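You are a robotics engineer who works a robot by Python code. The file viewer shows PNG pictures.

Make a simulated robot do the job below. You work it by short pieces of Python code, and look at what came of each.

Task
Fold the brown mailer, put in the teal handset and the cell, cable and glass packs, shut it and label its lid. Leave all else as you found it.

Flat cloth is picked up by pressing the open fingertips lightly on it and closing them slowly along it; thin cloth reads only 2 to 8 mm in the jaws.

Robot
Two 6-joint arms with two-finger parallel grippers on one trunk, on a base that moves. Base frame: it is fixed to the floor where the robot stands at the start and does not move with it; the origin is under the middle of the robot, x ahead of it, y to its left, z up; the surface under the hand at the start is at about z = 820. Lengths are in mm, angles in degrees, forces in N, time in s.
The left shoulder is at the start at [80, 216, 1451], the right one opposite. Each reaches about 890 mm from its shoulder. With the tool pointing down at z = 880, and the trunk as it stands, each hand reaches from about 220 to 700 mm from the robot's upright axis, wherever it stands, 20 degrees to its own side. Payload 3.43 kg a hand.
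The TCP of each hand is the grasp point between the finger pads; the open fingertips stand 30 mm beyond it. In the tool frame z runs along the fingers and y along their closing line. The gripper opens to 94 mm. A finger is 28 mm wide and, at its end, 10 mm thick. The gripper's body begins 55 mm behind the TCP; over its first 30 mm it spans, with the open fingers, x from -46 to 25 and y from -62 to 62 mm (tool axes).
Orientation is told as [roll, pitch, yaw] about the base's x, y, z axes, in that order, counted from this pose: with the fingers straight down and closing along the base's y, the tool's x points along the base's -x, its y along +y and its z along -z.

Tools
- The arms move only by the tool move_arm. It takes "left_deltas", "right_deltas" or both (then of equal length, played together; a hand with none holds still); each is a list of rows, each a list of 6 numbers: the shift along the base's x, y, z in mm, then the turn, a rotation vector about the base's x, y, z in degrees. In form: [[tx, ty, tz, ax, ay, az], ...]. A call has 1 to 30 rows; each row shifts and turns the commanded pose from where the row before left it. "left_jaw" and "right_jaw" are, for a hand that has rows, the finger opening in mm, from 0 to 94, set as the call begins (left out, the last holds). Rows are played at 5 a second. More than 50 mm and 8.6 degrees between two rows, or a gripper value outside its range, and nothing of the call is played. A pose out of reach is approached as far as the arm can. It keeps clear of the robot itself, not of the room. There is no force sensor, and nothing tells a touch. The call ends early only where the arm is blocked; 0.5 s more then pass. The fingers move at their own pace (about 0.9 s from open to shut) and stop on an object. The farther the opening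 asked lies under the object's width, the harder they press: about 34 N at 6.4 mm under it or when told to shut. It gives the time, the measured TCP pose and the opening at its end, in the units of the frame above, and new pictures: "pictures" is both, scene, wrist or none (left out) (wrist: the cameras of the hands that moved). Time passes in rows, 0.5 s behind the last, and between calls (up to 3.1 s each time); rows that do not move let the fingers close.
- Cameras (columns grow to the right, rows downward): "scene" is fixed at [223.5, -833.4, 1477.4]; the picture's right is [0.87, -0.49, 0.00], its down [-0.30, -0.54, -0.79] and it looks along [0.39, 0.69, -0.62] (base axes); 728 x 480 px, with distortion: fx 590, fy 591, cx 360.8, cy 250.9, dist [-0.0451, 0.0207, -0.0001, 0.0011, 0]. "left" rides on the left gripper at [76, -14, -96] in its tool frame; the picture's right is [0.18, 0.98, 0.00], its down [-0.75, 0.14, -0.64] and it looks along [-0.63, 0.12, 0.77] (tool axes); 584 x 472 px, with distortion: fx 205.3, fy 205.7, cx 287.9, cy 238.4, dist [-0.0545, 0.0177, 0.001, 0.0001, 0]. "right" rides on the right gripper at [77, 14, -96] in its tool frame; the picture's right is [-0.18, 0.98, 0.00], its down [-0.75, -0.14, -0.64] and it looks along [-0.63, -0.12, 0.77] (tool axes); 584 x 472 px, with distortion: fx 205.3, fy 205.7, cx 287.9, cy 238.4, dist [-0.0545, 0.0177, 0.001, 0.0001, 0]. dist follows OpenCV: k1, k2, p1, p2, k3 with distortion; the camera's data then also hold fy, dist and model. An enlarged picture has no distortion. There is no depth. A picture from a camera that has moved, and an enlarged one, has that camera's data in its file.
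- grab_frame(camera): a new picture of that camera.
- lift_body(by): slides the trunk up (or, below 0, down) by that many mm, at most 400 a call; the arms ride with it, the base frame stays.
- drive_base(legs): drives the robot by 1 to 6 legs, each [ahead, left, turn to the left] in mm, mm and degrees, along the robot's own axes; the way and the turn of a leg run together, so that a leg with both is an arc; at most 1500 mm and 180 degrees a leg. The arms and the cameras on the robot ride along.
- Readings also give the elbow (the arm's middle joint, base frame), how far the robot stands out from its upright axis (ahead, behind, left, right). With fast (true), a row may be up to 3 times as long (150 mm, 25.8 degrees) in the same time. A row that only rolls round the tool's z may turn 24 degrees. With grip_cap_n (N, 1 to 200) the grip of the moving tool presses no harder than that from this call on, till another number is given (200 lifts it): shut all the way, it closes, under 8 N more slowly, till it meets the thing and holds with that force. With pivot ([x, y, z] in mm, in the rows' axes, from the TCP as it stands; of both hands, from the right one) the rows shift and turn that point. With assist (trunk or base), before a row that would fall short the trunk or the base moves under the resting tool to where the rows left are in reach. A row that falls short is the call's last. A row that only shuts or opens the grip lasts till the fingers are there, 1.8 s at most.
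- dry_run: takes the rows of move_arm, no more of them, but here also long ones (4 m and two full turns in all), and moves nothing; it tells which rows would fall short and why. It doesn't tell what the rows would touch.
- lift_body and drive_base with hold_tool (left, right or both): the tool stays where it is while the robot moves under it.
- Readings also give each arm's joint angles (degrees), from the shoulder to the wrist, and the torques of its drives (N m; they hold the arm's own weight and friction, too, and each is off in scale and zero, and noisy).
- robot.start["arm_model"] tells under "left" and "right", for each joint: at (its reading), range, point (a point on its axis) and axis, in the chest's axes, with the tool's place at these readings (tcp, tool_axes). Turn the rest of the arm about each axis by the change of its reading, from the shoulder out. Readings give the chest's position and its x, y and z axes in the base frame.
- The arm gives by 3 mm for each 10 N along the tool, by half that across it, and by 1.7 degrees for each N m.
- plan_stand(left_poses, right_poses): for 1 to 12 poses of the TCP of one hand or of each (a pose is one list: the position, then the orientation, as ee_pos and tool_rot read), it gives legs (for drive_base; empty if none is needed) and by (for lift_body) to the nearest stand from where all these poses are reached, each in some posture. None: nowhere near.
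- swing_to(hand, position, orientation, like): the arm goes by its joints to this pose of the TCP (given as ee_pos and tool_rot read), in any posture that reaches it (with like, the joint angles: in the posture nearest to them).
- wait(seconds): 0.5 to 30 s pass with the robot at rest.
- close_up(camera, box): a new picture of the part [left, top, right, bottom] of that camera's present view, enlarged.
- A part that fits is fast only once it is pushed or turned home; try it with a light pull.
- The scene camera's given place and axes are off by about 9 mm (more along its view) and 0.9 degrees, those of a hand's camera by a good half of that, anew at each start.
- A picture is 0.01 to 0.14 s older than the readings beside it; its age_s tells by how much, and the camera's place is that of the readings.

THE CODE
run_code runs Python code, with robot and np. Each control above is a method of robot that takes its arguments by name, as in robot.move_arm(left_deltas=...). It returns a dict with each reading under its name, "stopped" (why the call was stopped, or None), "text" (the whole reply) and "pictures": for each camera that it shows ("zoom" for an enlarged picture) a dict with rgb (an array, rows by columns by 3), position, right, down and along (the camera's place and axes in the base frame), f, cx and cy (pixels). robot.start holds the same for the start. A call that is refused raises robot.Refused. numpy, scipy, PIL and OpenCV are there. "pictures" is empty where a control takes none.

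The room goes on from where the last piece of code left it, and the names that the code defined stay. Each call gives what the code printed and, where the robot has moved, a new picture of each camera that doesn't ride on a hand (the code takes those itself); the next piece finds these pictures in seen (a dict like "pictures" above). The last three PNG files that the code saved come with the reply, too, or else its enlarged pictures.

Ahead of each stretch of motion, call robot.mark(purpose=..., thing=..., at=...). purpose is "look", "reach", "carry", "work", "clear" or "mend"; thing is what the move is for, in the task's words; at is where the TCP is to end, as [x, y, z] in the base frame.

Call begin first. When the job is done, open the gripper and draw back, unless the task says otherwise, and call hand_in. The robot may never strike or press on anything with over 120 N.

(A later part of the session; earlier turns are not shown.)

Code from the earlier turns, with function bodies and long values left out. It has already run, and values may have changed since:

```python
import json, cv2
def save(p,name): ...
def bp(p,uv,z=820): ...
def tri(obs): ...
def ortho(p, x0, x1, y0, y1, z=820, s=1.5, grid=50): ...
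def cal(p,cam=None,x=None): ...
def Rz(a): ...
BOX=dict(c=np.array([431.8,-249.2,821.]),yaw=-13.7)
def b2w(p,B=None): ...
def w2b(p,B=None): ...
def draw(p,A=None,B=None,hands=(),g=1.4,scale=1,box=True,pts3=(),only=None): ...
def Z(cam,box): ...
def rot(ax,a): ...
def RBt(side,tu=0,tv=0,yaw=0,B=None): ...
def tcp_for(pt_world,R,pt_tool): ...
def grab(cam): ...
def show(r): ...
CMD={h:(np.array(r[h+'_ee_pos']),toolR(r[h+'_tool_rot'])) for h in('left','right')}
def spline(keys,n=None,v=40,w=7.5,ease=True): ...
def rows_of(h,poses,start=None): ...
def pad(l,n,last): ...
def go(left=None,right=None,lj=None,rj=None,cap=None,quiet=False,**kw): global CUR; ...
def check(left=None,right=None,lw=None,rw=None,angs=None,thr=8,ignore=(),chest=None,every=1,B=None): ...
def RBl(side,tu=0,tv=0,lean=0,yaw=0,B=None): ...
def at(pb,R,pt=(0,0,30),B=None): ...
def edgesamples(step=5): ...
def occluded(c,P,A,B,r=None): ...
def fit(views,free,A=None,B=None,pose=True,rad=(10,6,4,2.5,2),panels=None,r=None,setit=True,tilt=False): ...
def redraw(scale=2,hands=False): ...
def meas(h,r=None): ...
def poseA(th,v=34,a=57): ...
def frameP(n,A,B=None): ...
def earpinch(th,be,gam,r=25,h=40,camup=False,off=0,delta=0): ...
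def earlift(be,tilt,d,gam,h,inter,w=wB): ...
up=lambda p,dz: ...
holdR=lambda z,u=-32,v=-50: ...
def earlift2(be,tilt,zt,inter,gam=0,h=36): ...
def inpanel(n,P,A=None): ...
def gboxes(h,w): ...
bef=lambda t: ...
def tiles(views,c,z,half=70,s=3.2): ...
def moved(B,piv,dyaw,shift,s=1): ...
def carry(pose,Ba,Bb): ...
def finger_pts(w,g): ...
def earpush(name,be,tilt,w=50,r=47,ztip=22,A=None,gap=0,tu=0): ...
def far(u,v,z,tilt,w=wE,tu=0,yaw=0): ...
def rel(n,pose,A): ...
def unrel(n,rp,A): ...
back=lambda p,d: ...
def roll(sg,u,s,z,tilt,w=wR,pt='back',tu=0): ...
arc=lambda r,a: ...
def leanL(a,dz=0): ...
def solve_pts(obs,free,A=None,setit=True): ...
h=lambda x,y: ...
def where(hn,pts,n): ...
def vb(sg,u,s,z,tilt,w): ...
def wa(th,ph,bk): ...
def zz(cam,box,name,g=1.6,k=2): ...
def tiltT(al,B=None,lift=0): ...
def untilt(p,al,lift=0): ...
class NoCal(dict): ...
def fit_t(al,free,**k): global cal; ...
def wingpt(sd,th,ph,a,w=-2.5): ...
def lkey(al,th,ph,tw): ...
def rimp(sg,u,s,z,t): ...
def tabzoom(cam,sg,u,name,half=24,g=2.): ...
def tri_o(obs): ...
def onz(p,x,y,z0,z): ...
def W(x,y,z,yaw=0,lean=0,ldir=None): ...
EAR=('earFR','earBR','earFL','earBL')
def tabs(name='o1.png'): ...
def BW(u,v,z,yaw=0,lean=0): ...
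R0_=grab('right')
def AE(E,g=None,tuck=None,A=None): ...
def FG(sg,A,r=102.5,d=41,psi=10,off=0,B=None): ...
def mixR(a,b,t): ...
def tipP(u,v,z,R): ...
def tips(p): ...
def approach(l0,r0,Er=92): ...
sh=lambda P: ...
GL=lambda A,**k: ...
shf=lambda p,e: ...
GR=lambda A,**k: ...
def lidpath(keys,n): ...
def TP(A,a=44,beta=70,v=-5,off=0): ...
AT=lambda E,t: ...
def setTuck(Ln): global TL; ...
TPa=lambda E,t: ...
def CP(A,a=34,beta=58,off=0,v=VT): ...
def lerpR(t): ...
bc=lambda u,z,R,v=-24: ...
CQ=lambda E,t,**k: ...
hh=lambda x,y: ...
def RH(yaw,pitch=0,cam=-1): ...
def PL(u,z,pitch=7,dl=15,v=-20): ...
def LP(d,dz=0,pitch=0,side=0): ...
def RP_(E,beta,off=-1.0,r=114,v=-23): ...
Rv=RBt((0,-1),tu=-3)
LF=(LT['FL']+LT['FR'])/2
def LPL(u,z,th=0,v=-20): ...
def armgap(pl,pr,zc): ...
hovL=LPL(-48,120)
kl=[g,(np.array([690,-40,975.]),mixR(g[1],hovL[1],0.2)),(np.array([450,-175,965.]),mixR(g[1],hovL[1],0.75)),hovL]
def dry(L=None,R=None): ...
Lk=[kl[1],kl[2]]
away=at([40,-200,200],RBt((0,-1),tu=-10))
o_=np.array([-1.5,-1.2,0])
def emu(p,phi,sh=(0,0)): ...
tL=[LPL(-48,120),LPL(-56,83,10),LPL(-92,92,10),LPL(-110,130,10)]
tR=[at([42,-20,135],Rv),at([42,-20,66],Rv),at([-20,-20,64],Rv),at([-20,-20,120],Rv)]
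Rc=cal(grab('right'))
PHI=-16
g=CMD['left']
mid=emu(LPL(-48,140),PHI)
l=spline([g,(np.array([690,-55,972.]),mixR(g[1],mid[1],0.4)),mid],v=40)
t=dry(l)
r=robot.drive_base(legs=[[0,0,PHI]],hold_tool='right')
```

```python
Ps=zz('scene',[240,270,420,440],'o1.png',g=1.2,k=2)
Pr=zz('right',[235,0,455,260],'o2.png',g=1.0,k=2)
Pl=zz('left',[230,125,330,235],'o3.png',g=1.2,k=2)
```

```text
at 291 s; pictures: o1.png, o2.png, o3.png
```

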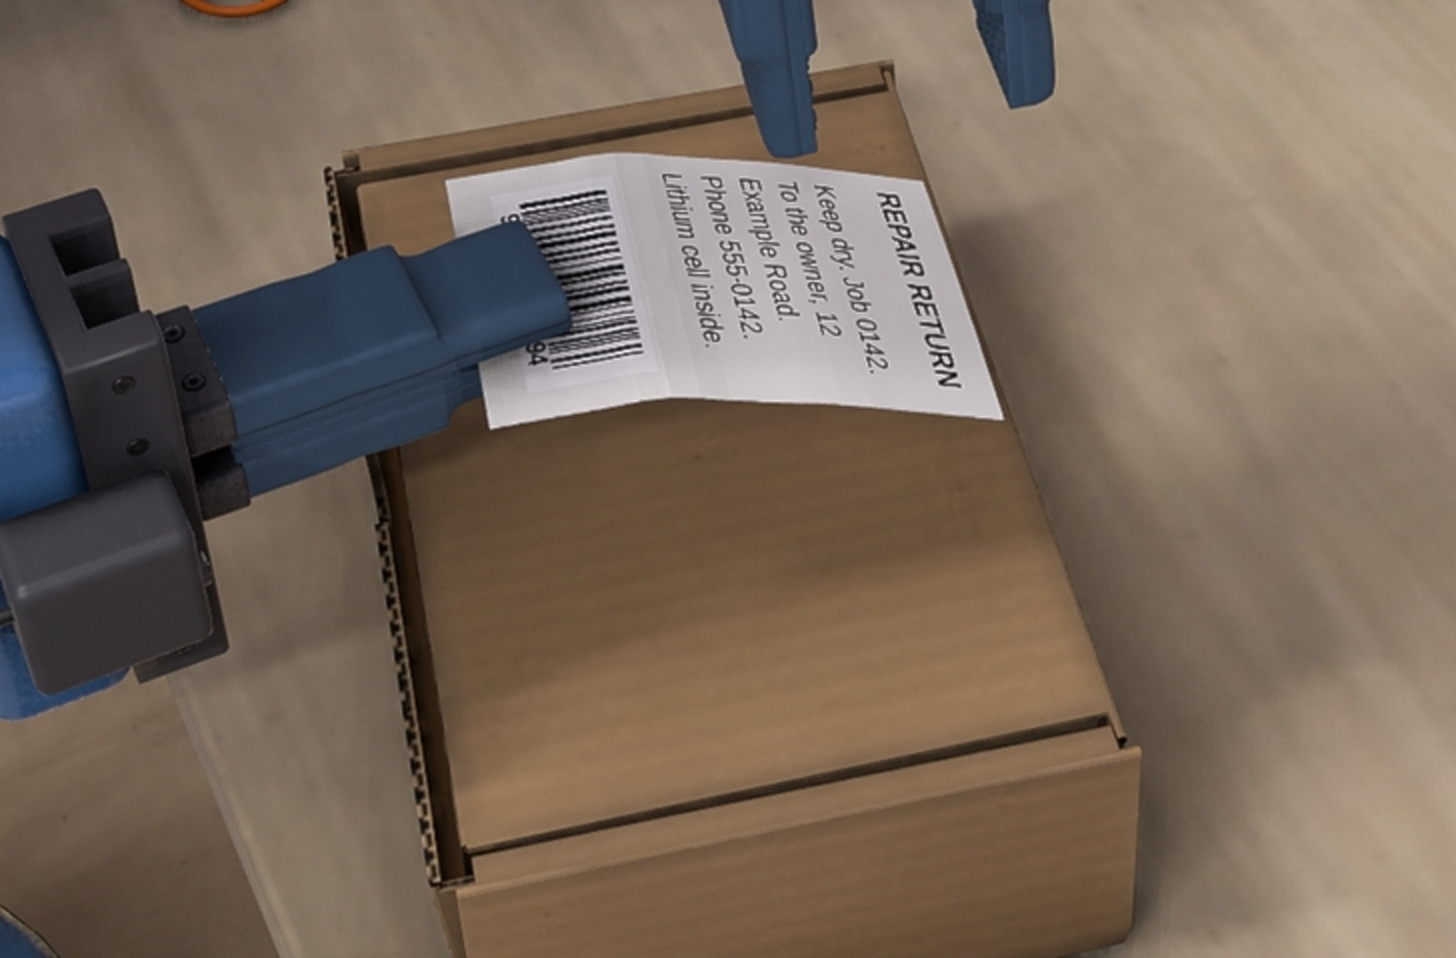

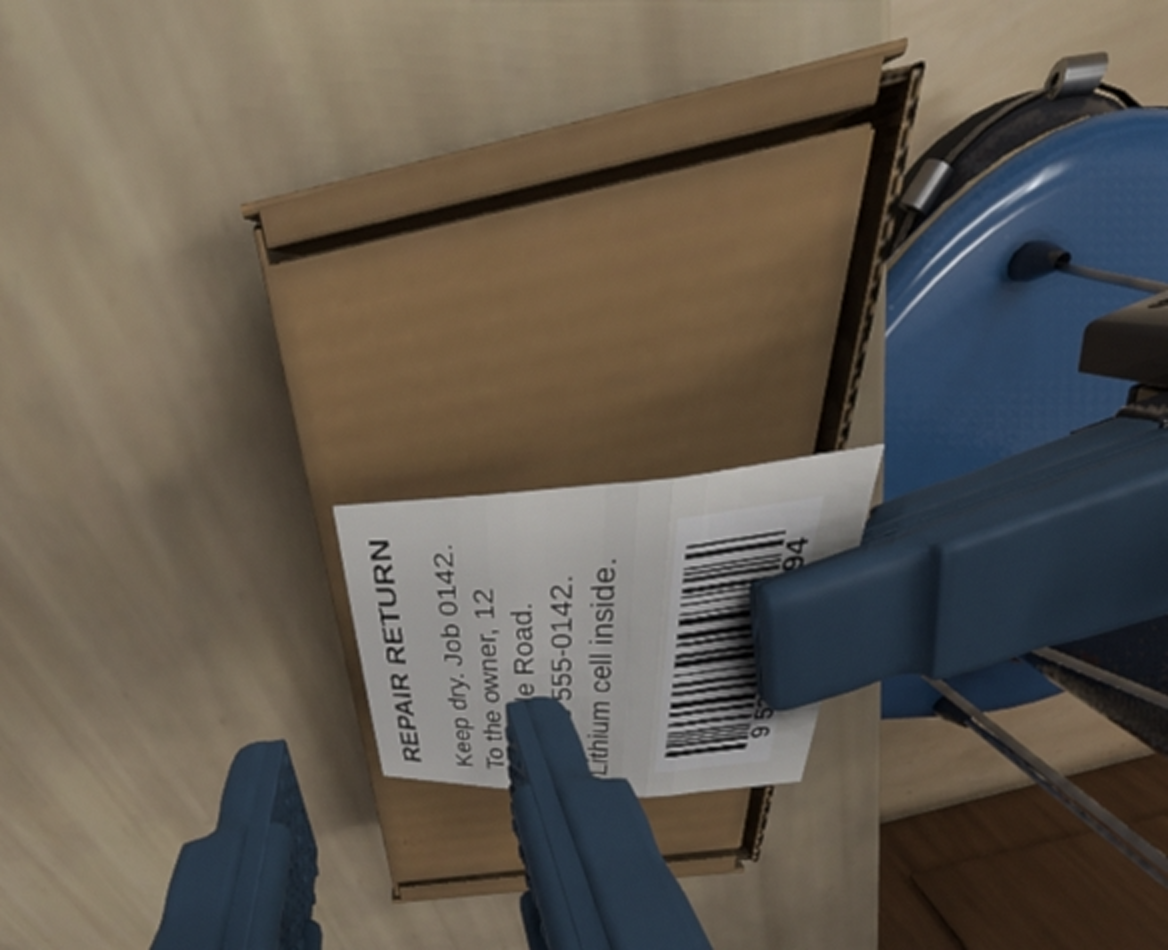

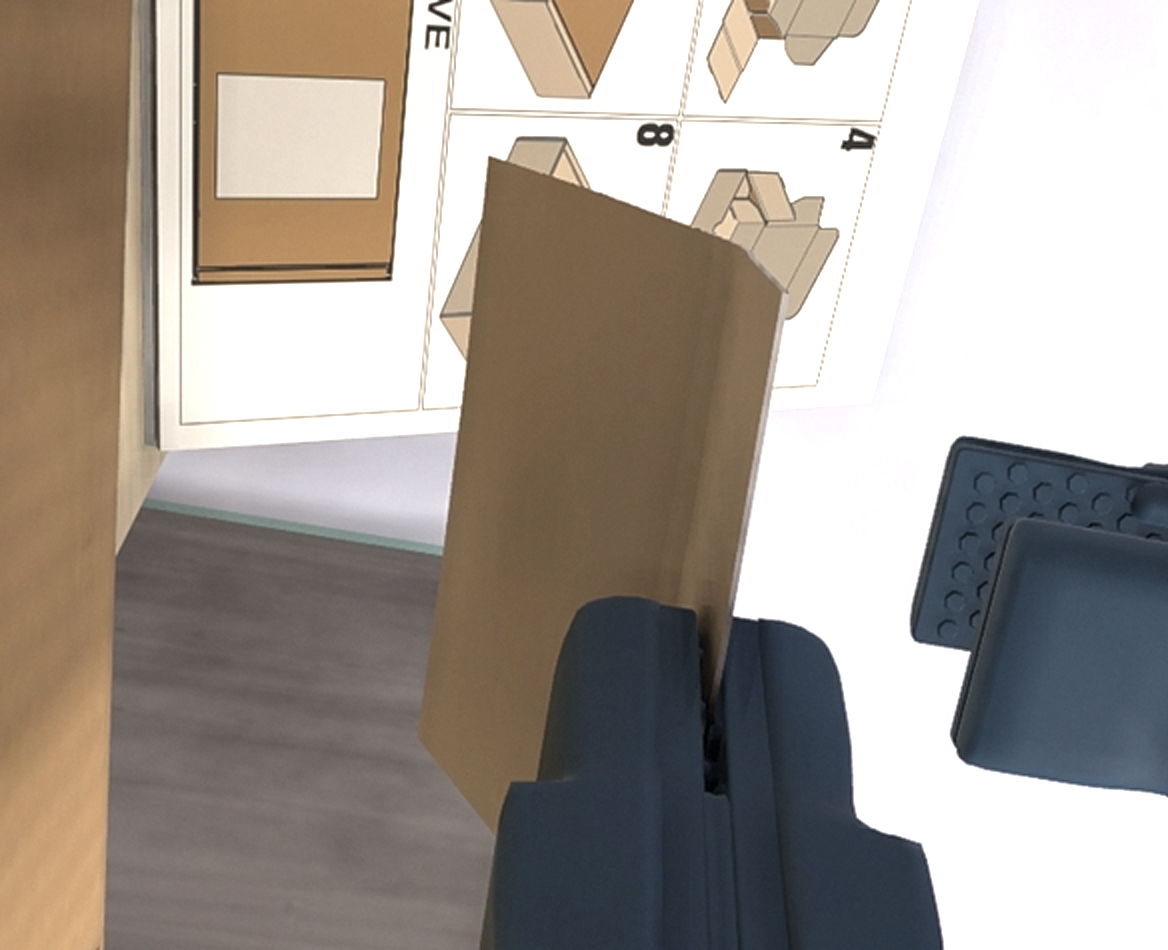

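```python
cs,cr,cl=cal(Ps),cal(Pr),cal(Pl)
O={'FL':[(cs,(445,180)),(cr,(801,781)),(cl,(787,293))],'FR':[(cs,(490,429)),(cr,(884,444))],'BL':[(cs,(924,181)),(cr,(384,776)),(cl,(489,156))],'BR':[(cs,(1003,420)),(cr,(333,506)),(cl,(419,739))]}
LB={}
for k_,o in O.items():
    X,e=tri([(c,hh(*p)) for c,p in o]);LB[k_]=w2b(X);print(k_,np.round(LB[k_],1),e)
print('lid corners at z=68: scene',[np.round(w2b(bp(cs,hh(*p),890.3))[:2],1) for p in((357,186),(464,849),(1108,714),(893,91))])
print('right',[np.round(w2b(bp(cr,hh(*p),890.3))[:2],1) for p in((741,849),(872,124),(270,264),(393,884))])
print('outer walls: scene',[np.round(w2b(bp(cs,hh(*p),892.3))[:2],1) for p in((343,152),(456,893),(1140,748),(893,61))])
print('right',[np.round(w2b(bp(cr,hh(*p),892.3))[:2],1) for p in((743,868),(906,39),(241,206),(391,900))])
m=meas('left');print('held edge by grip',np.round(w2b(m[0]+m[1]@LF),1))
# sheet: homography of the FROM ABOVE drawing
src=np.float32([(521,440),(854,698),(681,920),(371,650)]);dst=np.float32([(74,114),(74,-114),(-74,-114),(-74,114)])
Hm=cv2.getPerspectiveTransform(src,dst);print(np.round(cv2.perspectiveTransform(np.float32([[(637,568),(747,655),(617,828),(511,737)]]),Hm)[0],1))
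```

```text
FL [-52.7  21.2 137.5] [0.3, 0.1, 0.5]
FR [-53.  -55.3 137.9] [0.0, 0.0]
BL [ 57.7  20.7 112.4] [0.3, 0.3, 0.5]
BR [ 57.2 -55.5 112.1] [0.4, 0.4, 0.6]
lid corners at z=68: scene [array([-72.1,  99.4]), array([ -71.4, -105.3]), array([  68. , -104.2]), array([ 68.7, 101.6])]
right [array([-71.1, 101.5]), array([ -69.4, -102.9]), array([  68.1, -102.8]), array([ 69.5, 102.9])]
outer walls: scene [array([-74.3, 110.8]), array([ -74.4, -116.9]), array([  71.6, -115.7]), array([ 70.9, 110.9])]
right [array([-72.4, 109.9]), array([ -72.2, -114.6]), array([  71.8, -114.1]), array([ 71.4, 110.2])]
held edge by grip [-48.9 -17.2 139.9]
[[ 57.7  17.3]
 [ 57.5 -57.7]
 [-58.9 -58.5]
 [-59.   17.8]]
at 291 s; pictures: none, as the robot has not moved
```

```python
R0L=Rz(0.2)@meas('left')[1];vax=Rz(BOX['yaw'])@[0,1,0]
def LQ(u,z,th=0,v=-20.7):
    R=rot(vax,th)@R0L;return (tcp_for(b2w([u,v,z]),R,LF),R)
def RQ(u,z,tu=-8,v=-21.5,y=25): return at([u,v,z],RBt((0,-1),tu=tu),(0,y,30))
l=[LQ(-49.3,132,v=-18.5),LQ(-50,117,v=-20),LQ(-50.4,104),LQ(-50.4,96),LQ(-51.5,90.5,3),LQ(-52.6,87,7),LQ(-53.2,85.2,10)]
r1=spline([CMD['right'],RQ(38,100)],n=7)
print(dry(l,r1))
print(dry([l[-1],l[-1],LQ(-90,95,10),LQ(-110,130,10)],[r1[-1],RQ(38,64),RQ(38,64),RQ(-42,64,0)]))
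go(l,r1)
m=meas('left');print('held edge by grip',np.round(w2b(m[0]+m[1]@LF),1),'finger back',[np.round(w2b(m[0]+m[1]@[0,y,z]),1) for y,z in((-10,30),(-15,5))])
Ps=zz('scene',[240,290,420,460],'o1.png',g=1.2,k=2)
Pr=zz('right',[200,0,500,300],'o2.png',g=1.0,k=2)
Pl=zz('left',[230,125,330,235],'o3.png',g=1.2,k=2)
```

```text
every row is in reach
every row is in reach
t 293.1 stopped None
  left [ 366.9 -350.8  909.4] [80.3, 2.3, -93.0] w 0.4 B [-67.5 -29.2  87.1] err [ 0.7  0.8 -0.7] rot 0.3 
     q [-47.1, 13.9, 0.0, 62.0, -79.5, -91.8, 12.4] tq [0.54, 10.49, 1.32, 4.99, -1.39, -0.09, 0.15]
  right [ 491.9 -378.7  953.6] [-7.8, 0.2, 74.5] w 40.0 B [ 60.4 -22.3 131.3] err [ 1.5 -1.2 -1.9] rot 0.3 
     q [-33.7, 45.3, 0.0, 48.7, -0.1, -86.1, -90.9] tq [-0.35, 22.29, -0.16, 6.83, 0.15, 0.14, 0.21]
  chest [0.6, -1.0, 1401.4] [1.6, 3.0, -49.8]
held edge by grip [-52.7 -19.8  84.5] finger back [array([-40.4, -22.5,  72.2]), array([-65.3, -28.1,  71.5])]
at 293 s; pictures: scene, o1.png, o2.png, o3.png
```

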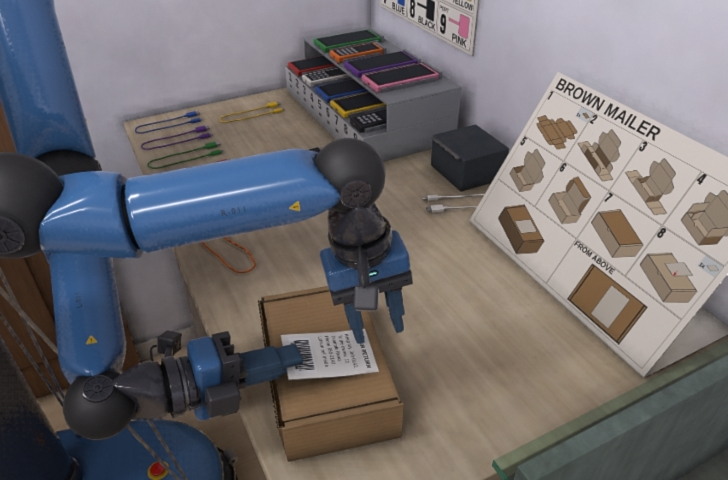

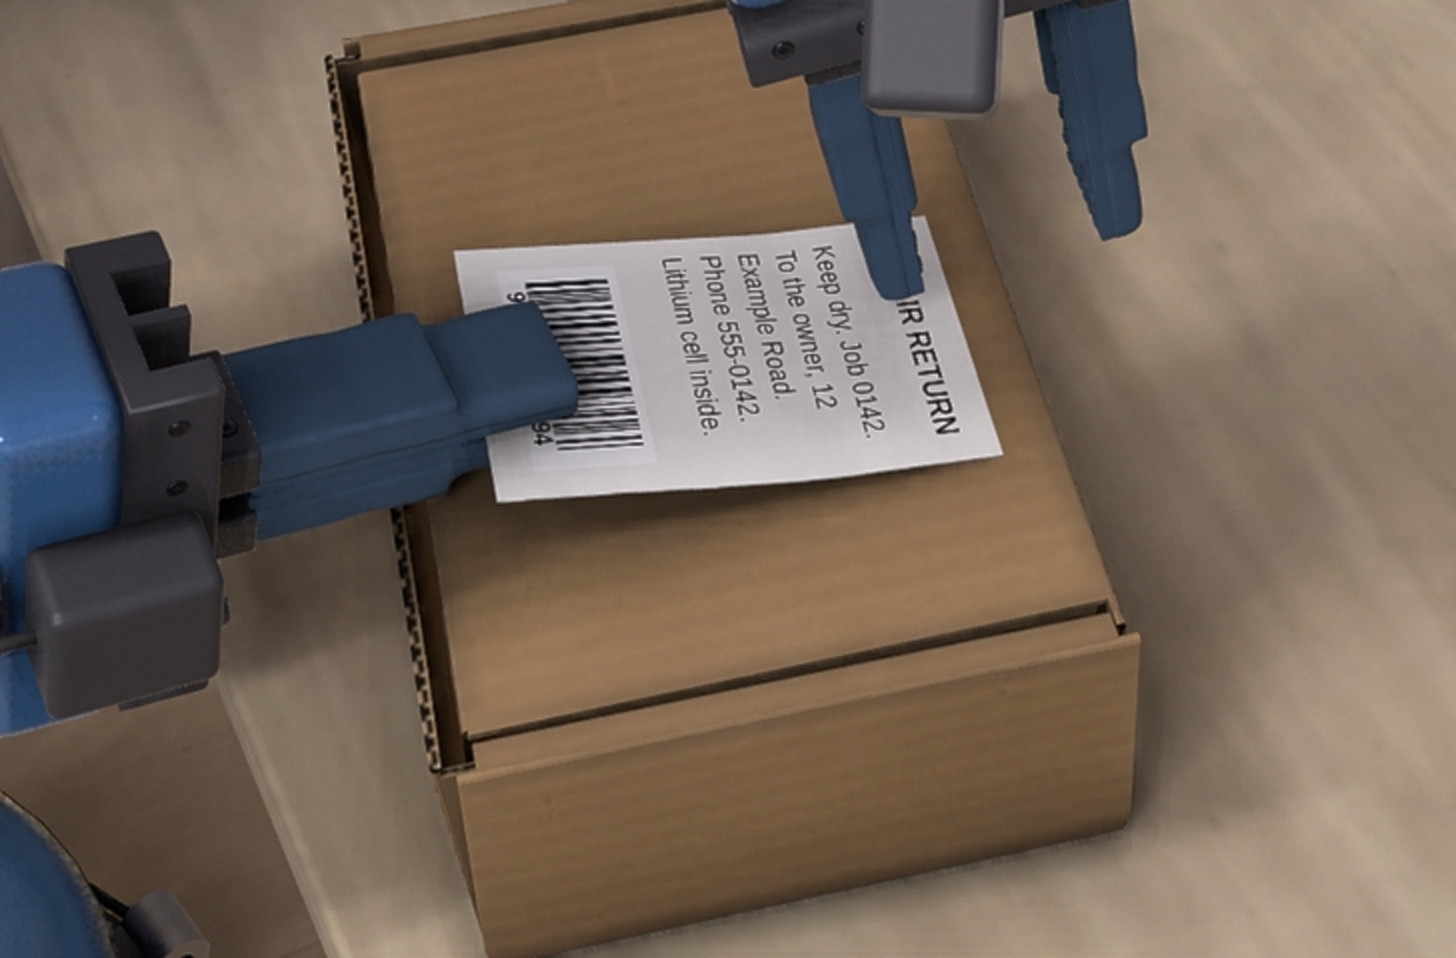

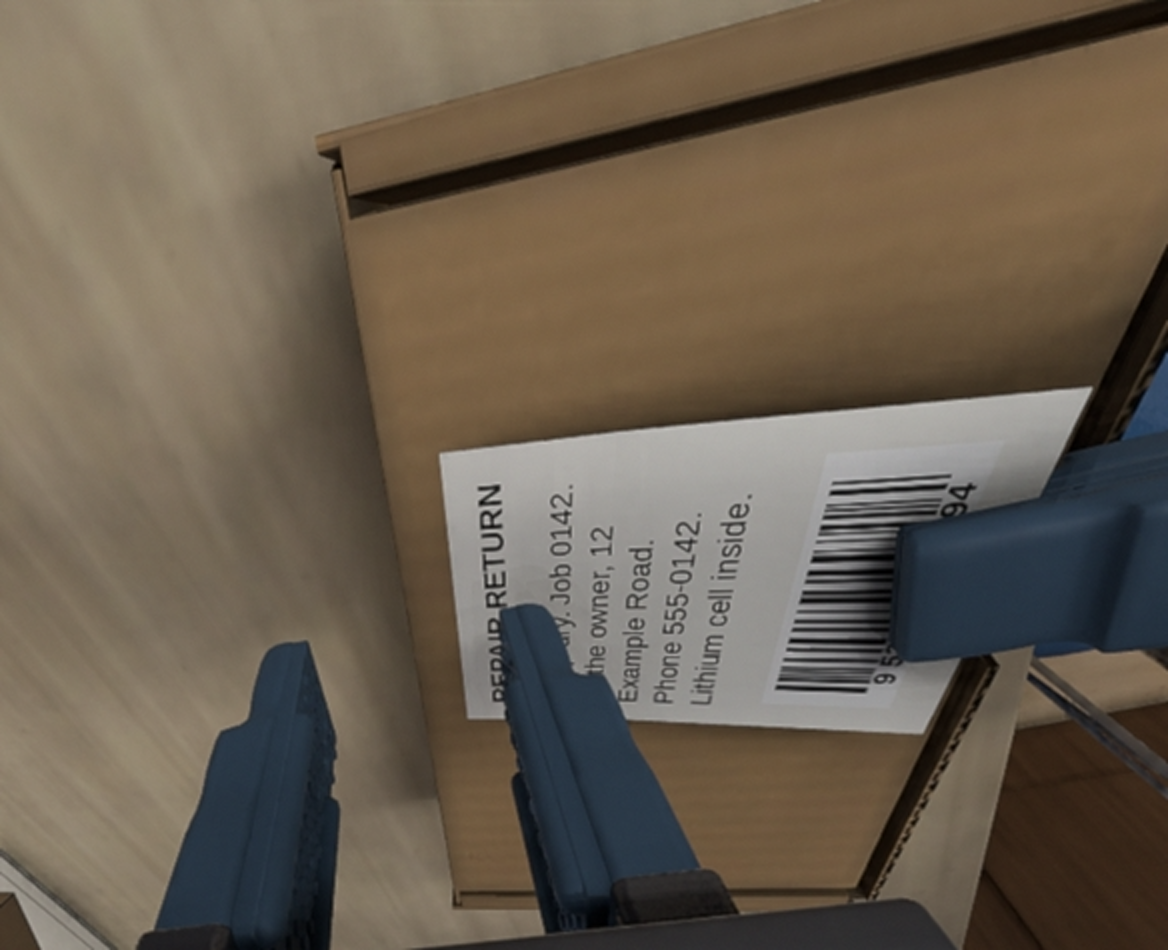

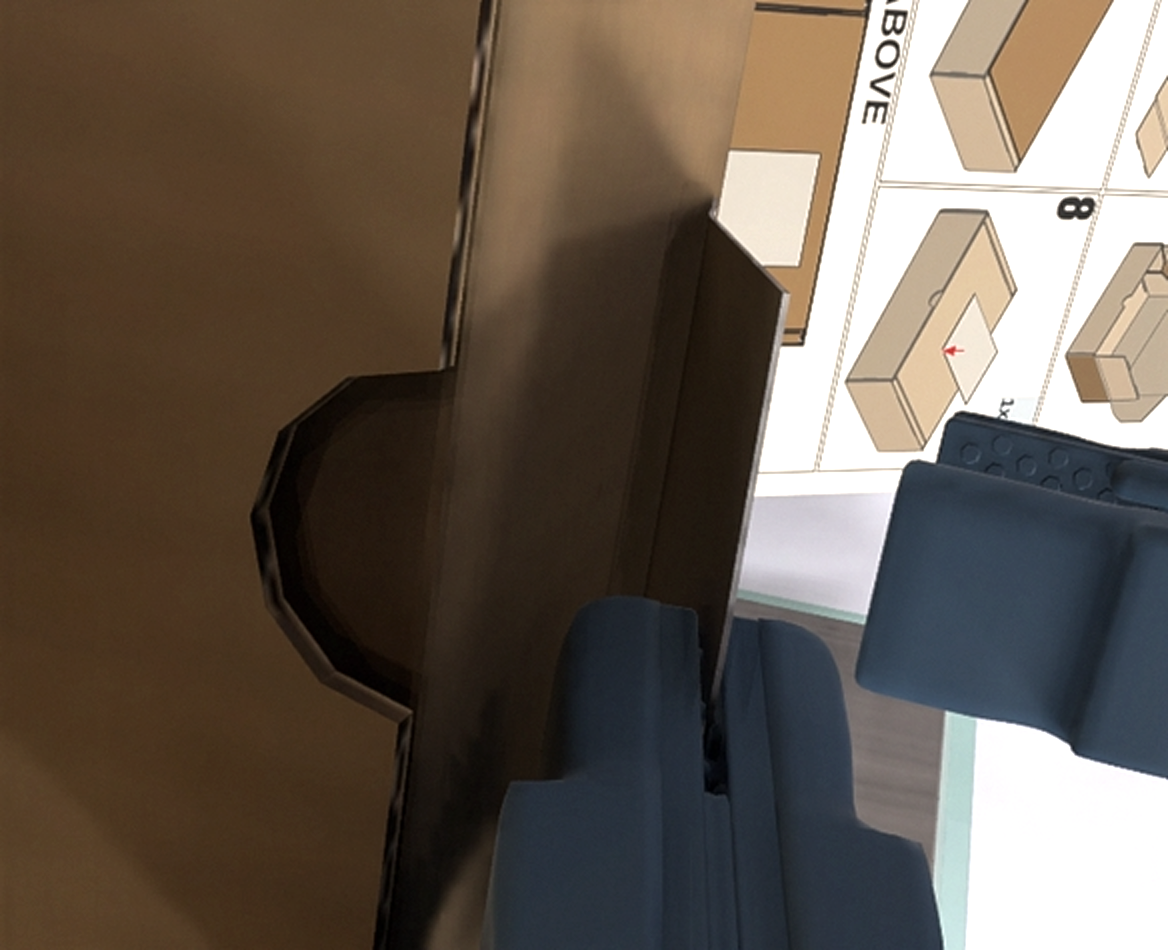

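```python
cs,cr,cl=cal(Ps),cal(Pr),cal(Pl)
f=lambda c,p,z=890.5:np.round(w2b(bp(c,hh(*p),z))[:2],1)
print('scene far corners',f(cs,(925,216)),f(cs,(1002,454)),'lid',f(cs,(357,74)),f(cs,(464,738)),f(cs,(1108,601)))
print('right far corners',f(cr,(467,718)),f(cr,(439,453)),'lid back',f(cr,(350,218)),f(cr,(455,892)),'front left',f(cr,(860,890)))
X,e=tri([(cs,hh(454,251)),(cr,hh(922,733)),(cl,hh(787,293))]);print('FL',np.round(w2b(X),1),e)
X,e=tri([(cs,hh(925,216)),(cr,hh(467,718)),(cl,hh(712,208))]);print('BL',np.round(w2b(X),1),e)
```

```text
scene far corners [56.6 16.1] [ 56.1 -59.8] lid [-72.4  99.3] [ -71.6 -106. ] [  68.  -104.4]
right far corners [56.6 17. ] [ 56.2 -59.1] lid back [  67.9 -102.3] [ 69.2 103.2] front left [-72.2 101.9]
FL [-56.8  17.3  83.2] [0.3, 0.9, 1.1]
BL [56.7 16.4 67. ] [0.6, 1.2, 1.8]
at 293 s; pictures: none, as the robot has not moved
```

```python
robot.mark(purpose='work',thing='label (press on)',at=[float(x) for x in RQ(37,66.5)[0]])
go(right=[RQ(37,84),RQ(37,73),RQ(37,68.5),RQ(37,66.5),RQ(37,66.5)])
m=meas('right');print('pressing tip',np.round(w2b(m[0]+m[1]@[0,25,30]),1))
robot.mark(purpose='clear',thing='label',at=[float(x) for x in LQ(-88,94,10)[0]])
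o1=LQ(-52.4,87.5,10)
go([o1]*4+[LQ(-60,89,10),LQ(-75,91.5,10),LQ(-88,94,10)],lj=7)
Ps=zz('scene',[240,290,420,460],'o1.png',g=1.2,k=2)
Pl=zz('left',[230,125,330,235],'o2.png',g=1.2,k=2)
```

```text
t 294.2 stopped None
  left [ 367.  -350.9  909.8] [80.3, 2.2, -93.0] w 0.4 B [-67.4 -29.3  87.5] err [ 0.8  0.7 -0.3] rot 0.4 
     q [-47.0, 13.9, 0.0, 61.8, -79.6, -91.7, 12.5] tq [-0.47, 10.23, 1.28, 5.25, -1.36, -0.39, 0.12]
  right [ 489.9 -378.6  924.1] [-7.8, 0.3, 74.6] w 40.0 B [ 58.4 -22.7 101.8] err [ 0.5 -1.4  2.1] rot 0.5 
     q [-33.6, 46.1, 0.0, 41.8, -0.1, -80.1, -91.0] tq [-0.06, 19.55, -0.29, 4.75, 0.1, 0.46, 0.18]
  chest [-1.1, 1.3, 1401.6] [1.6, 3.0, -49.8]
pressing tip [ 37.8 -23.   68.7]
t 296.2 stopped None
  left [ 330.8 -338.9  919.8] [79.8, 2.3, -93.2] w 6.4 B [-105.5  -27.5   97.5] err [-1.9  3.3  0.9] rot 0.5 
     q [-51.9, 12.2, 0.0, 66.4, -78.2, -96.9, 10.5] tq [0.28, 10.75, 1.24, 4.65, -1.42, -0.14, 0.16]
  right [ 489.8 -378.7  924.2] [-8.1, 0.0, 74.6] w 40.0 B [ 58.4 -22.8 101.9] err [ 0.4 -1.5  2.2] rot 0.3 
     q [-33.5, 45.7, 0.0, 42.5, 0.1, -80.1, -91.1] tq [-0.55, 18.9, -0.38, 5.16, 0.19, 0.57, 0.15]
  chest [-1.2, 1.4, 1401.5] [1.6, 3.0, -49.8]
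at 296 s; pictures: scene, o1.png, o2.png
```

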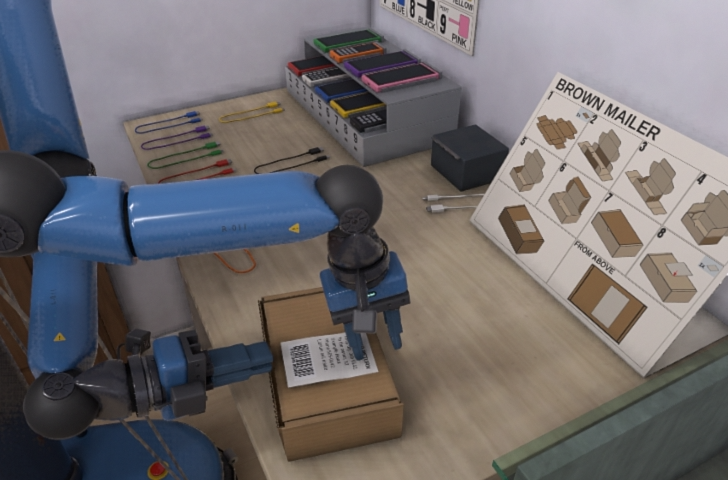

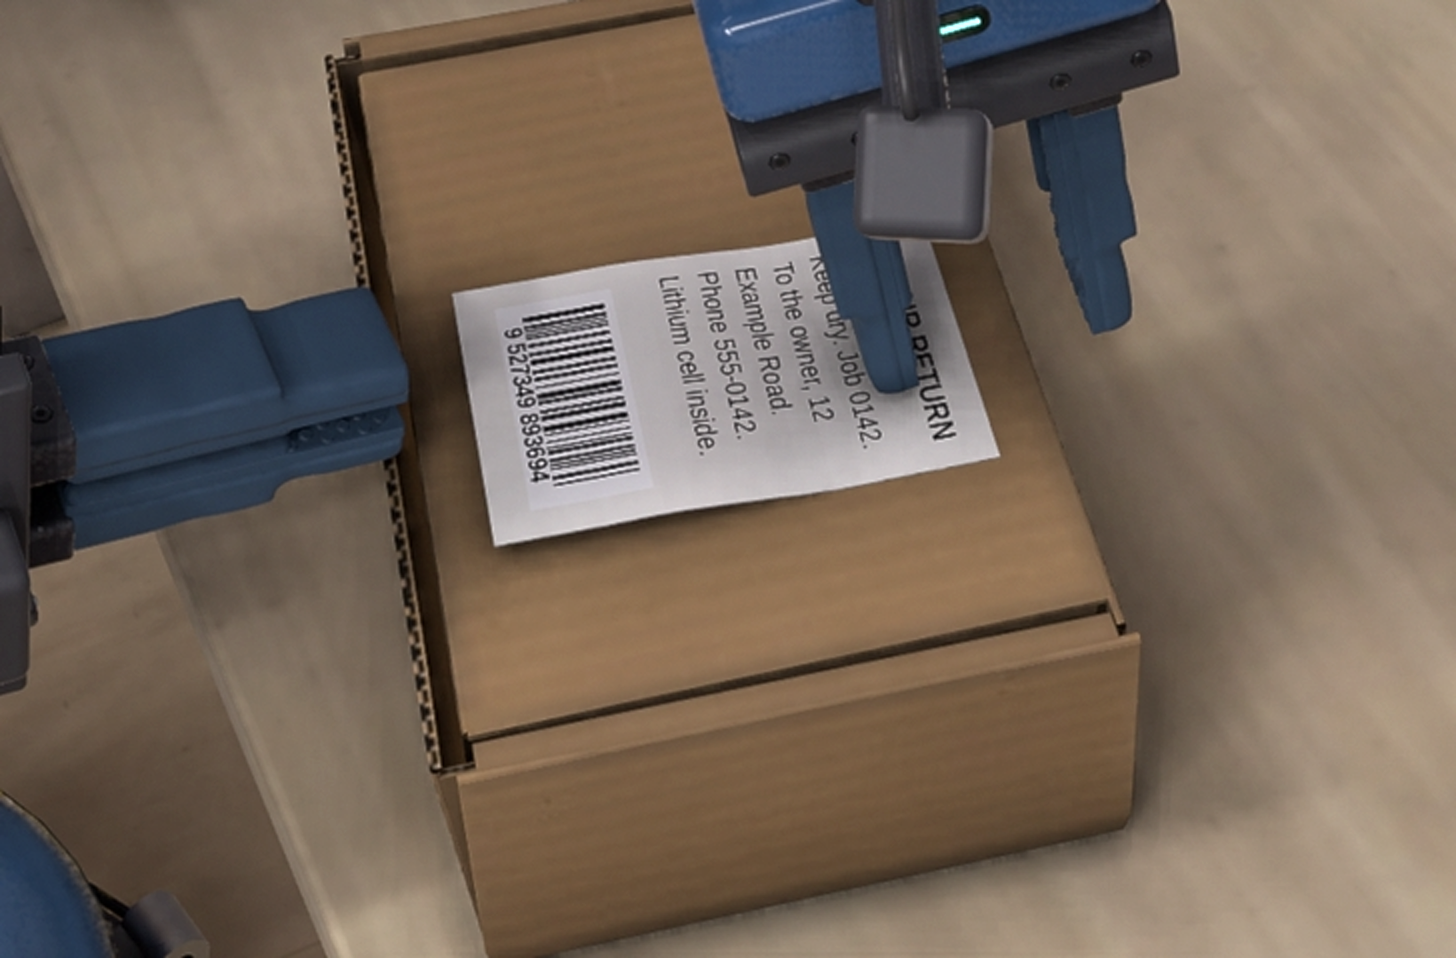

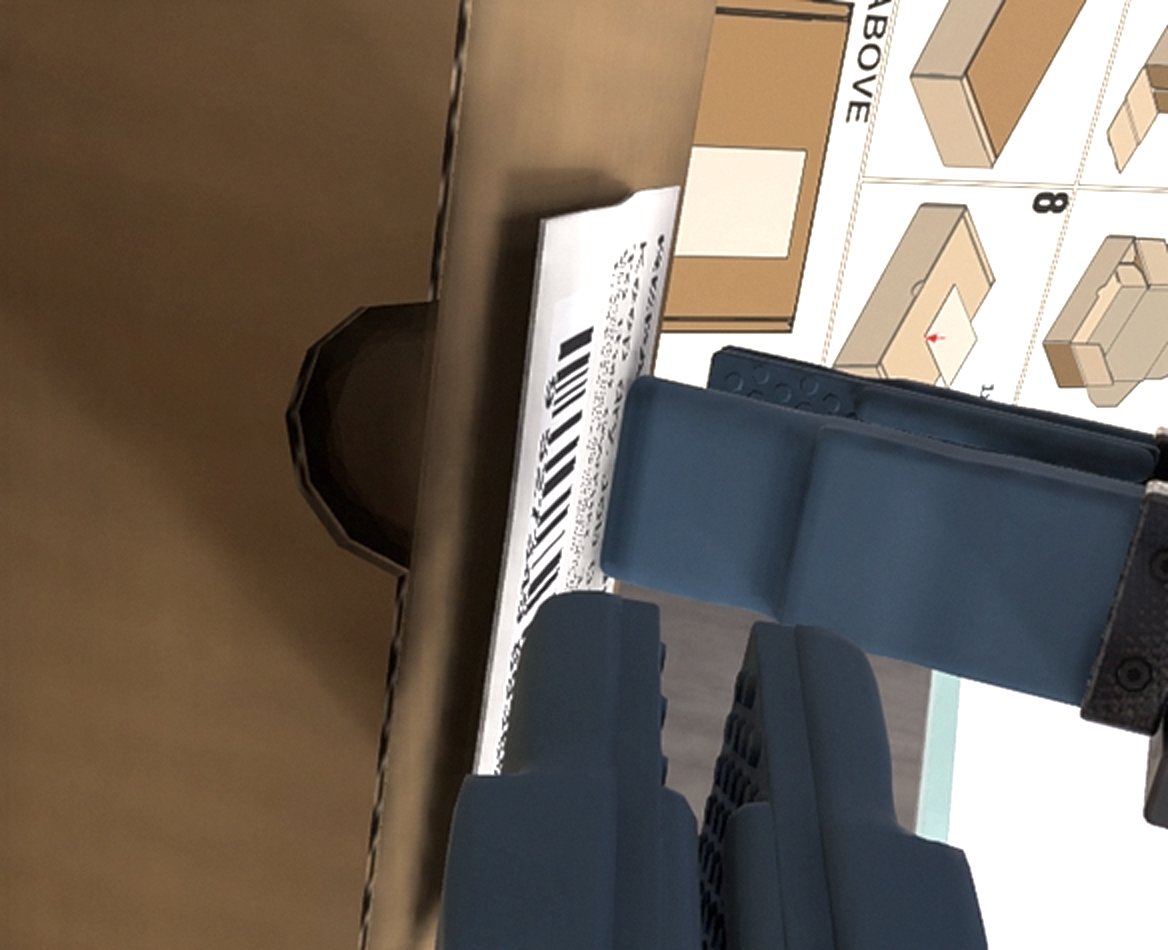

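```python
r1=[RQ(33,76),RQ(16,82),RQ(1,77),RQ(-1,69),RQ(-1,66),RQ(-1,66)]
r2=[RQ(-5,76),RQ(-22,82),RQ(-37,77),RQ(-39,69),RQ(-39,65.8),RQ(-39,65.8)]
t=dry(None,r1+r2);print(t);assert t.startswith('every')
robot.mark(purpose='work',thing='label (press on)',at=[float(x) for x in r2[-1][0]])
go(right=r1,quiet=True)
m=meas('right');print('pressing tip',np.round(w2b(m[0]+m[1]@[0,25,30]),1),np.round(m[0]-CMD['right'][0],1))
Pl0=zz('left',[230,125,330,235],'o3.png',g=1.2,k=2)
go(right=r2)
m=meas('right');print('pressing tip',np.round(w2b(m[0]+m[1]@[0,25,30]),1))
Ps=zz('scene',[240,290,420,460],'o1.png',g=1.2,k=2)
Pl=zz('left',[230,125,330,235],'o2.png',g=1.2,k=2)
```

```text
every row is in reach
pressing tip [ -0.5 -22.4  66.6] [ 0.2 -0.9  0.7]
t 298.7 stopped None
  left [ 332.2 -340.6  919.5] [79.8, 2.3, -93.2] w 6.4 B [-103.7  -28.8   97.2] err [-0.5  1.6  0.6] rot 0.5 
     q [-51.9, 12.2, 0.0, 66.3, -78.2, -96.9, 10.5] tq [0.11, 10.49, 1.29, 4.66, -1.36, -0.12, 0.15]
  right [ 417.  -356.9  920.3] [-8.2, -0.1, 74.6] w 40.0 B [-17.6 -21.5  98. ] err [ 0.8 -0.2 -1. ] rot 0.4 
     q [-33.4, 28.5, 0.0, 72.5, 0.2, -92.8, -91.2] tq [-0.62, 18.45, -0.14, 5.98, 0.08, 0.26, 0.07]
  chest [2.0, 0.2, 1401.0] [1.6, 3.0, -49.8]
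pressing tip [-38.1 -21.6  64.7]
at 299 s; pictures: scene, o3.png, o1.png, o2.png
```

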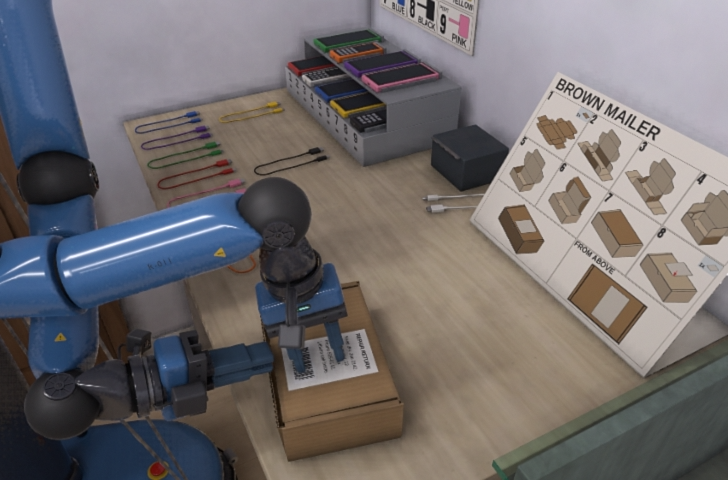

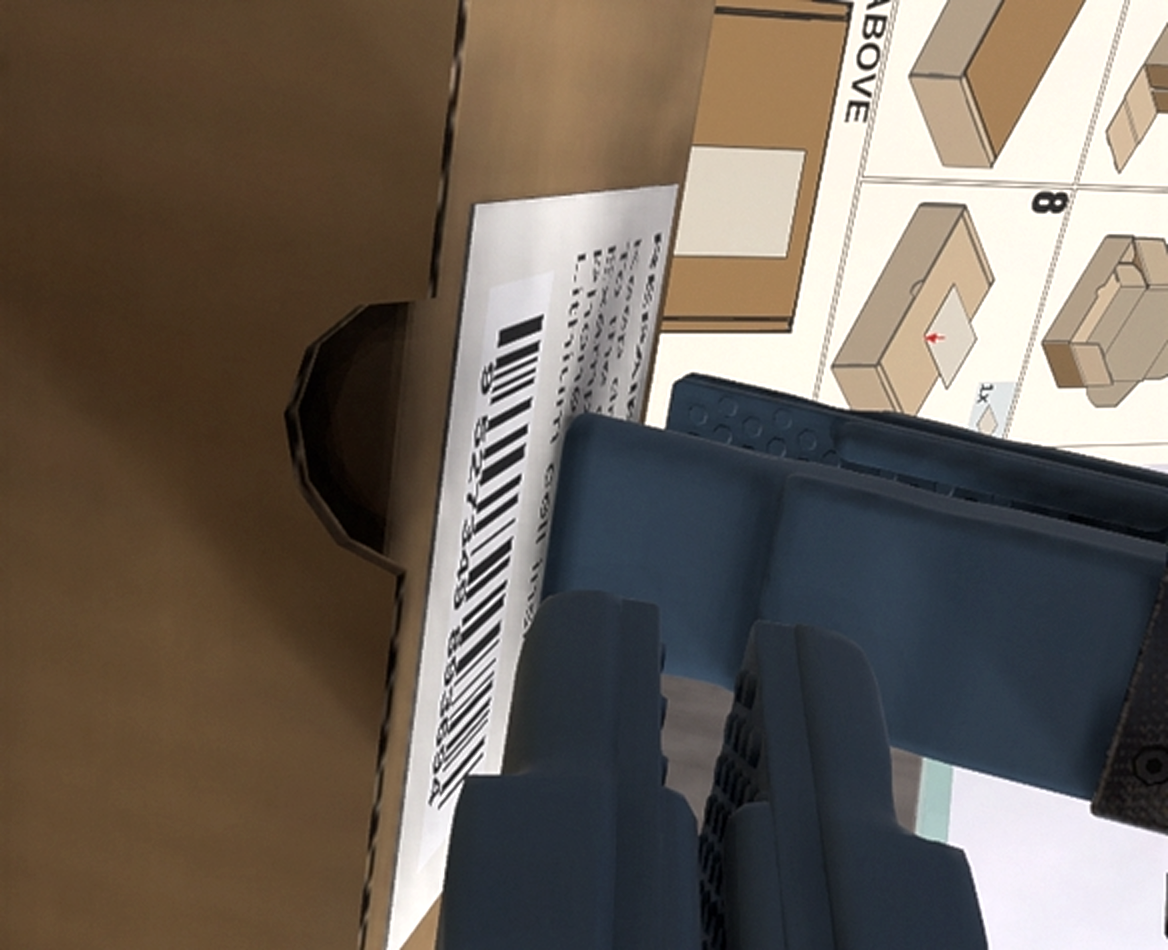

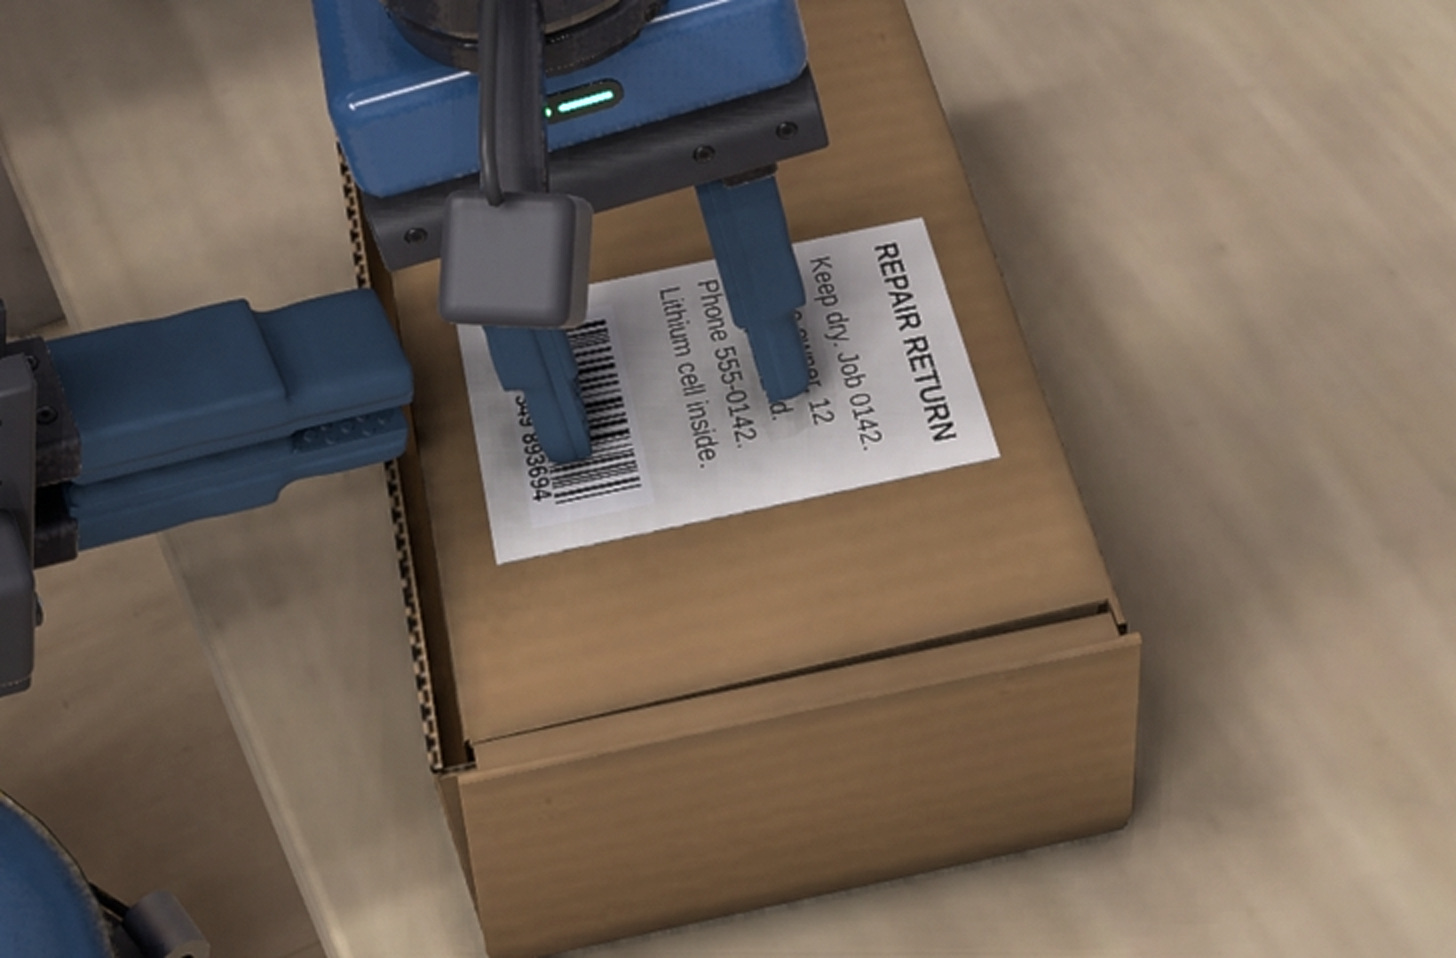

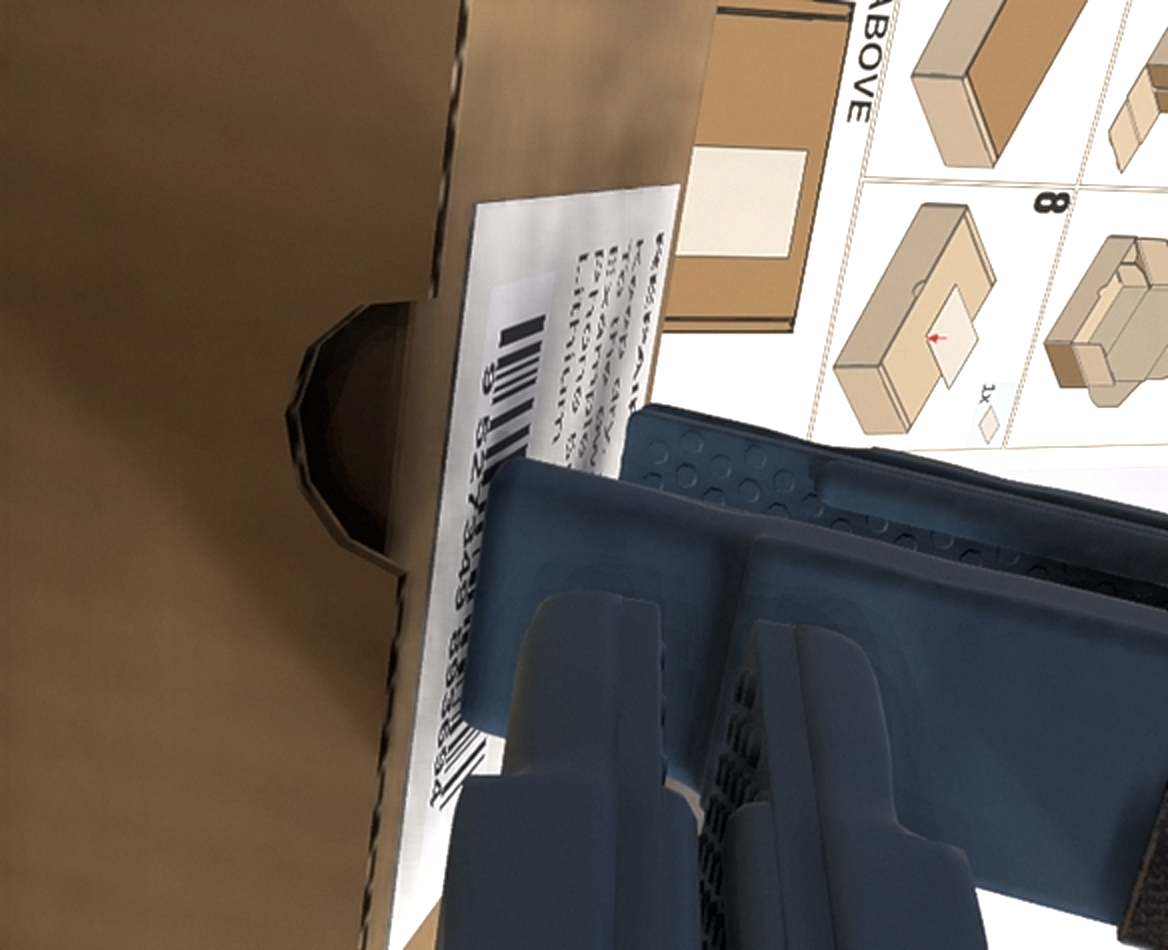

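```python
go(right=[RQ(-39,64),RQ(-39,62.8),RQ(-39,62.8)])
m=meas('right');print('pressing tip',np.round(w2b(m[0]+m[1]@[0,25,30]),1))
Ps=zz('scene',[240,290,420,460],'o1.png',g=1.2,k=2)
Pl=zz('left',[230,125,330,235],'o2.png',g=1.2,k=2)
```

```text
t 299.4 stopped None
  left [ 331.7 -340.4  919.6] [79.8, 2.3, -93.2] w 6.4 B [-104.2  -28.7   97.3] err [-1.   1.8  0.7] rot 0.5 
     q [-51.9, 12.3, 0.0, 66.3, -78.2, -96.9, 10.5] tq [0.27, 10.48, 1.27, 4.8, -1.41, -0.11, 0.11]
  right [ 417.1 -356.9  920. ] [-8.2, -0.1, 74.6] w 40.0 B [-17.5 -21.5  97.7] err [ 0.9 -0.2  1.7] rot 0.4 
     q [-33.4, 28.7, 0.0, 72.1, 0.2, -92.6, -91.2] tq [-0.65, 15.54, -0.19, 4.57, 0.13, 0.33, 0.19]
  chest [-1.3, -0.5, 1401.2] [1.5, 3.0, -49.8]
pressing tip [-38.  -21.5  64.4]
at 299 s; pictures: scene, o1.png, o2.png
```

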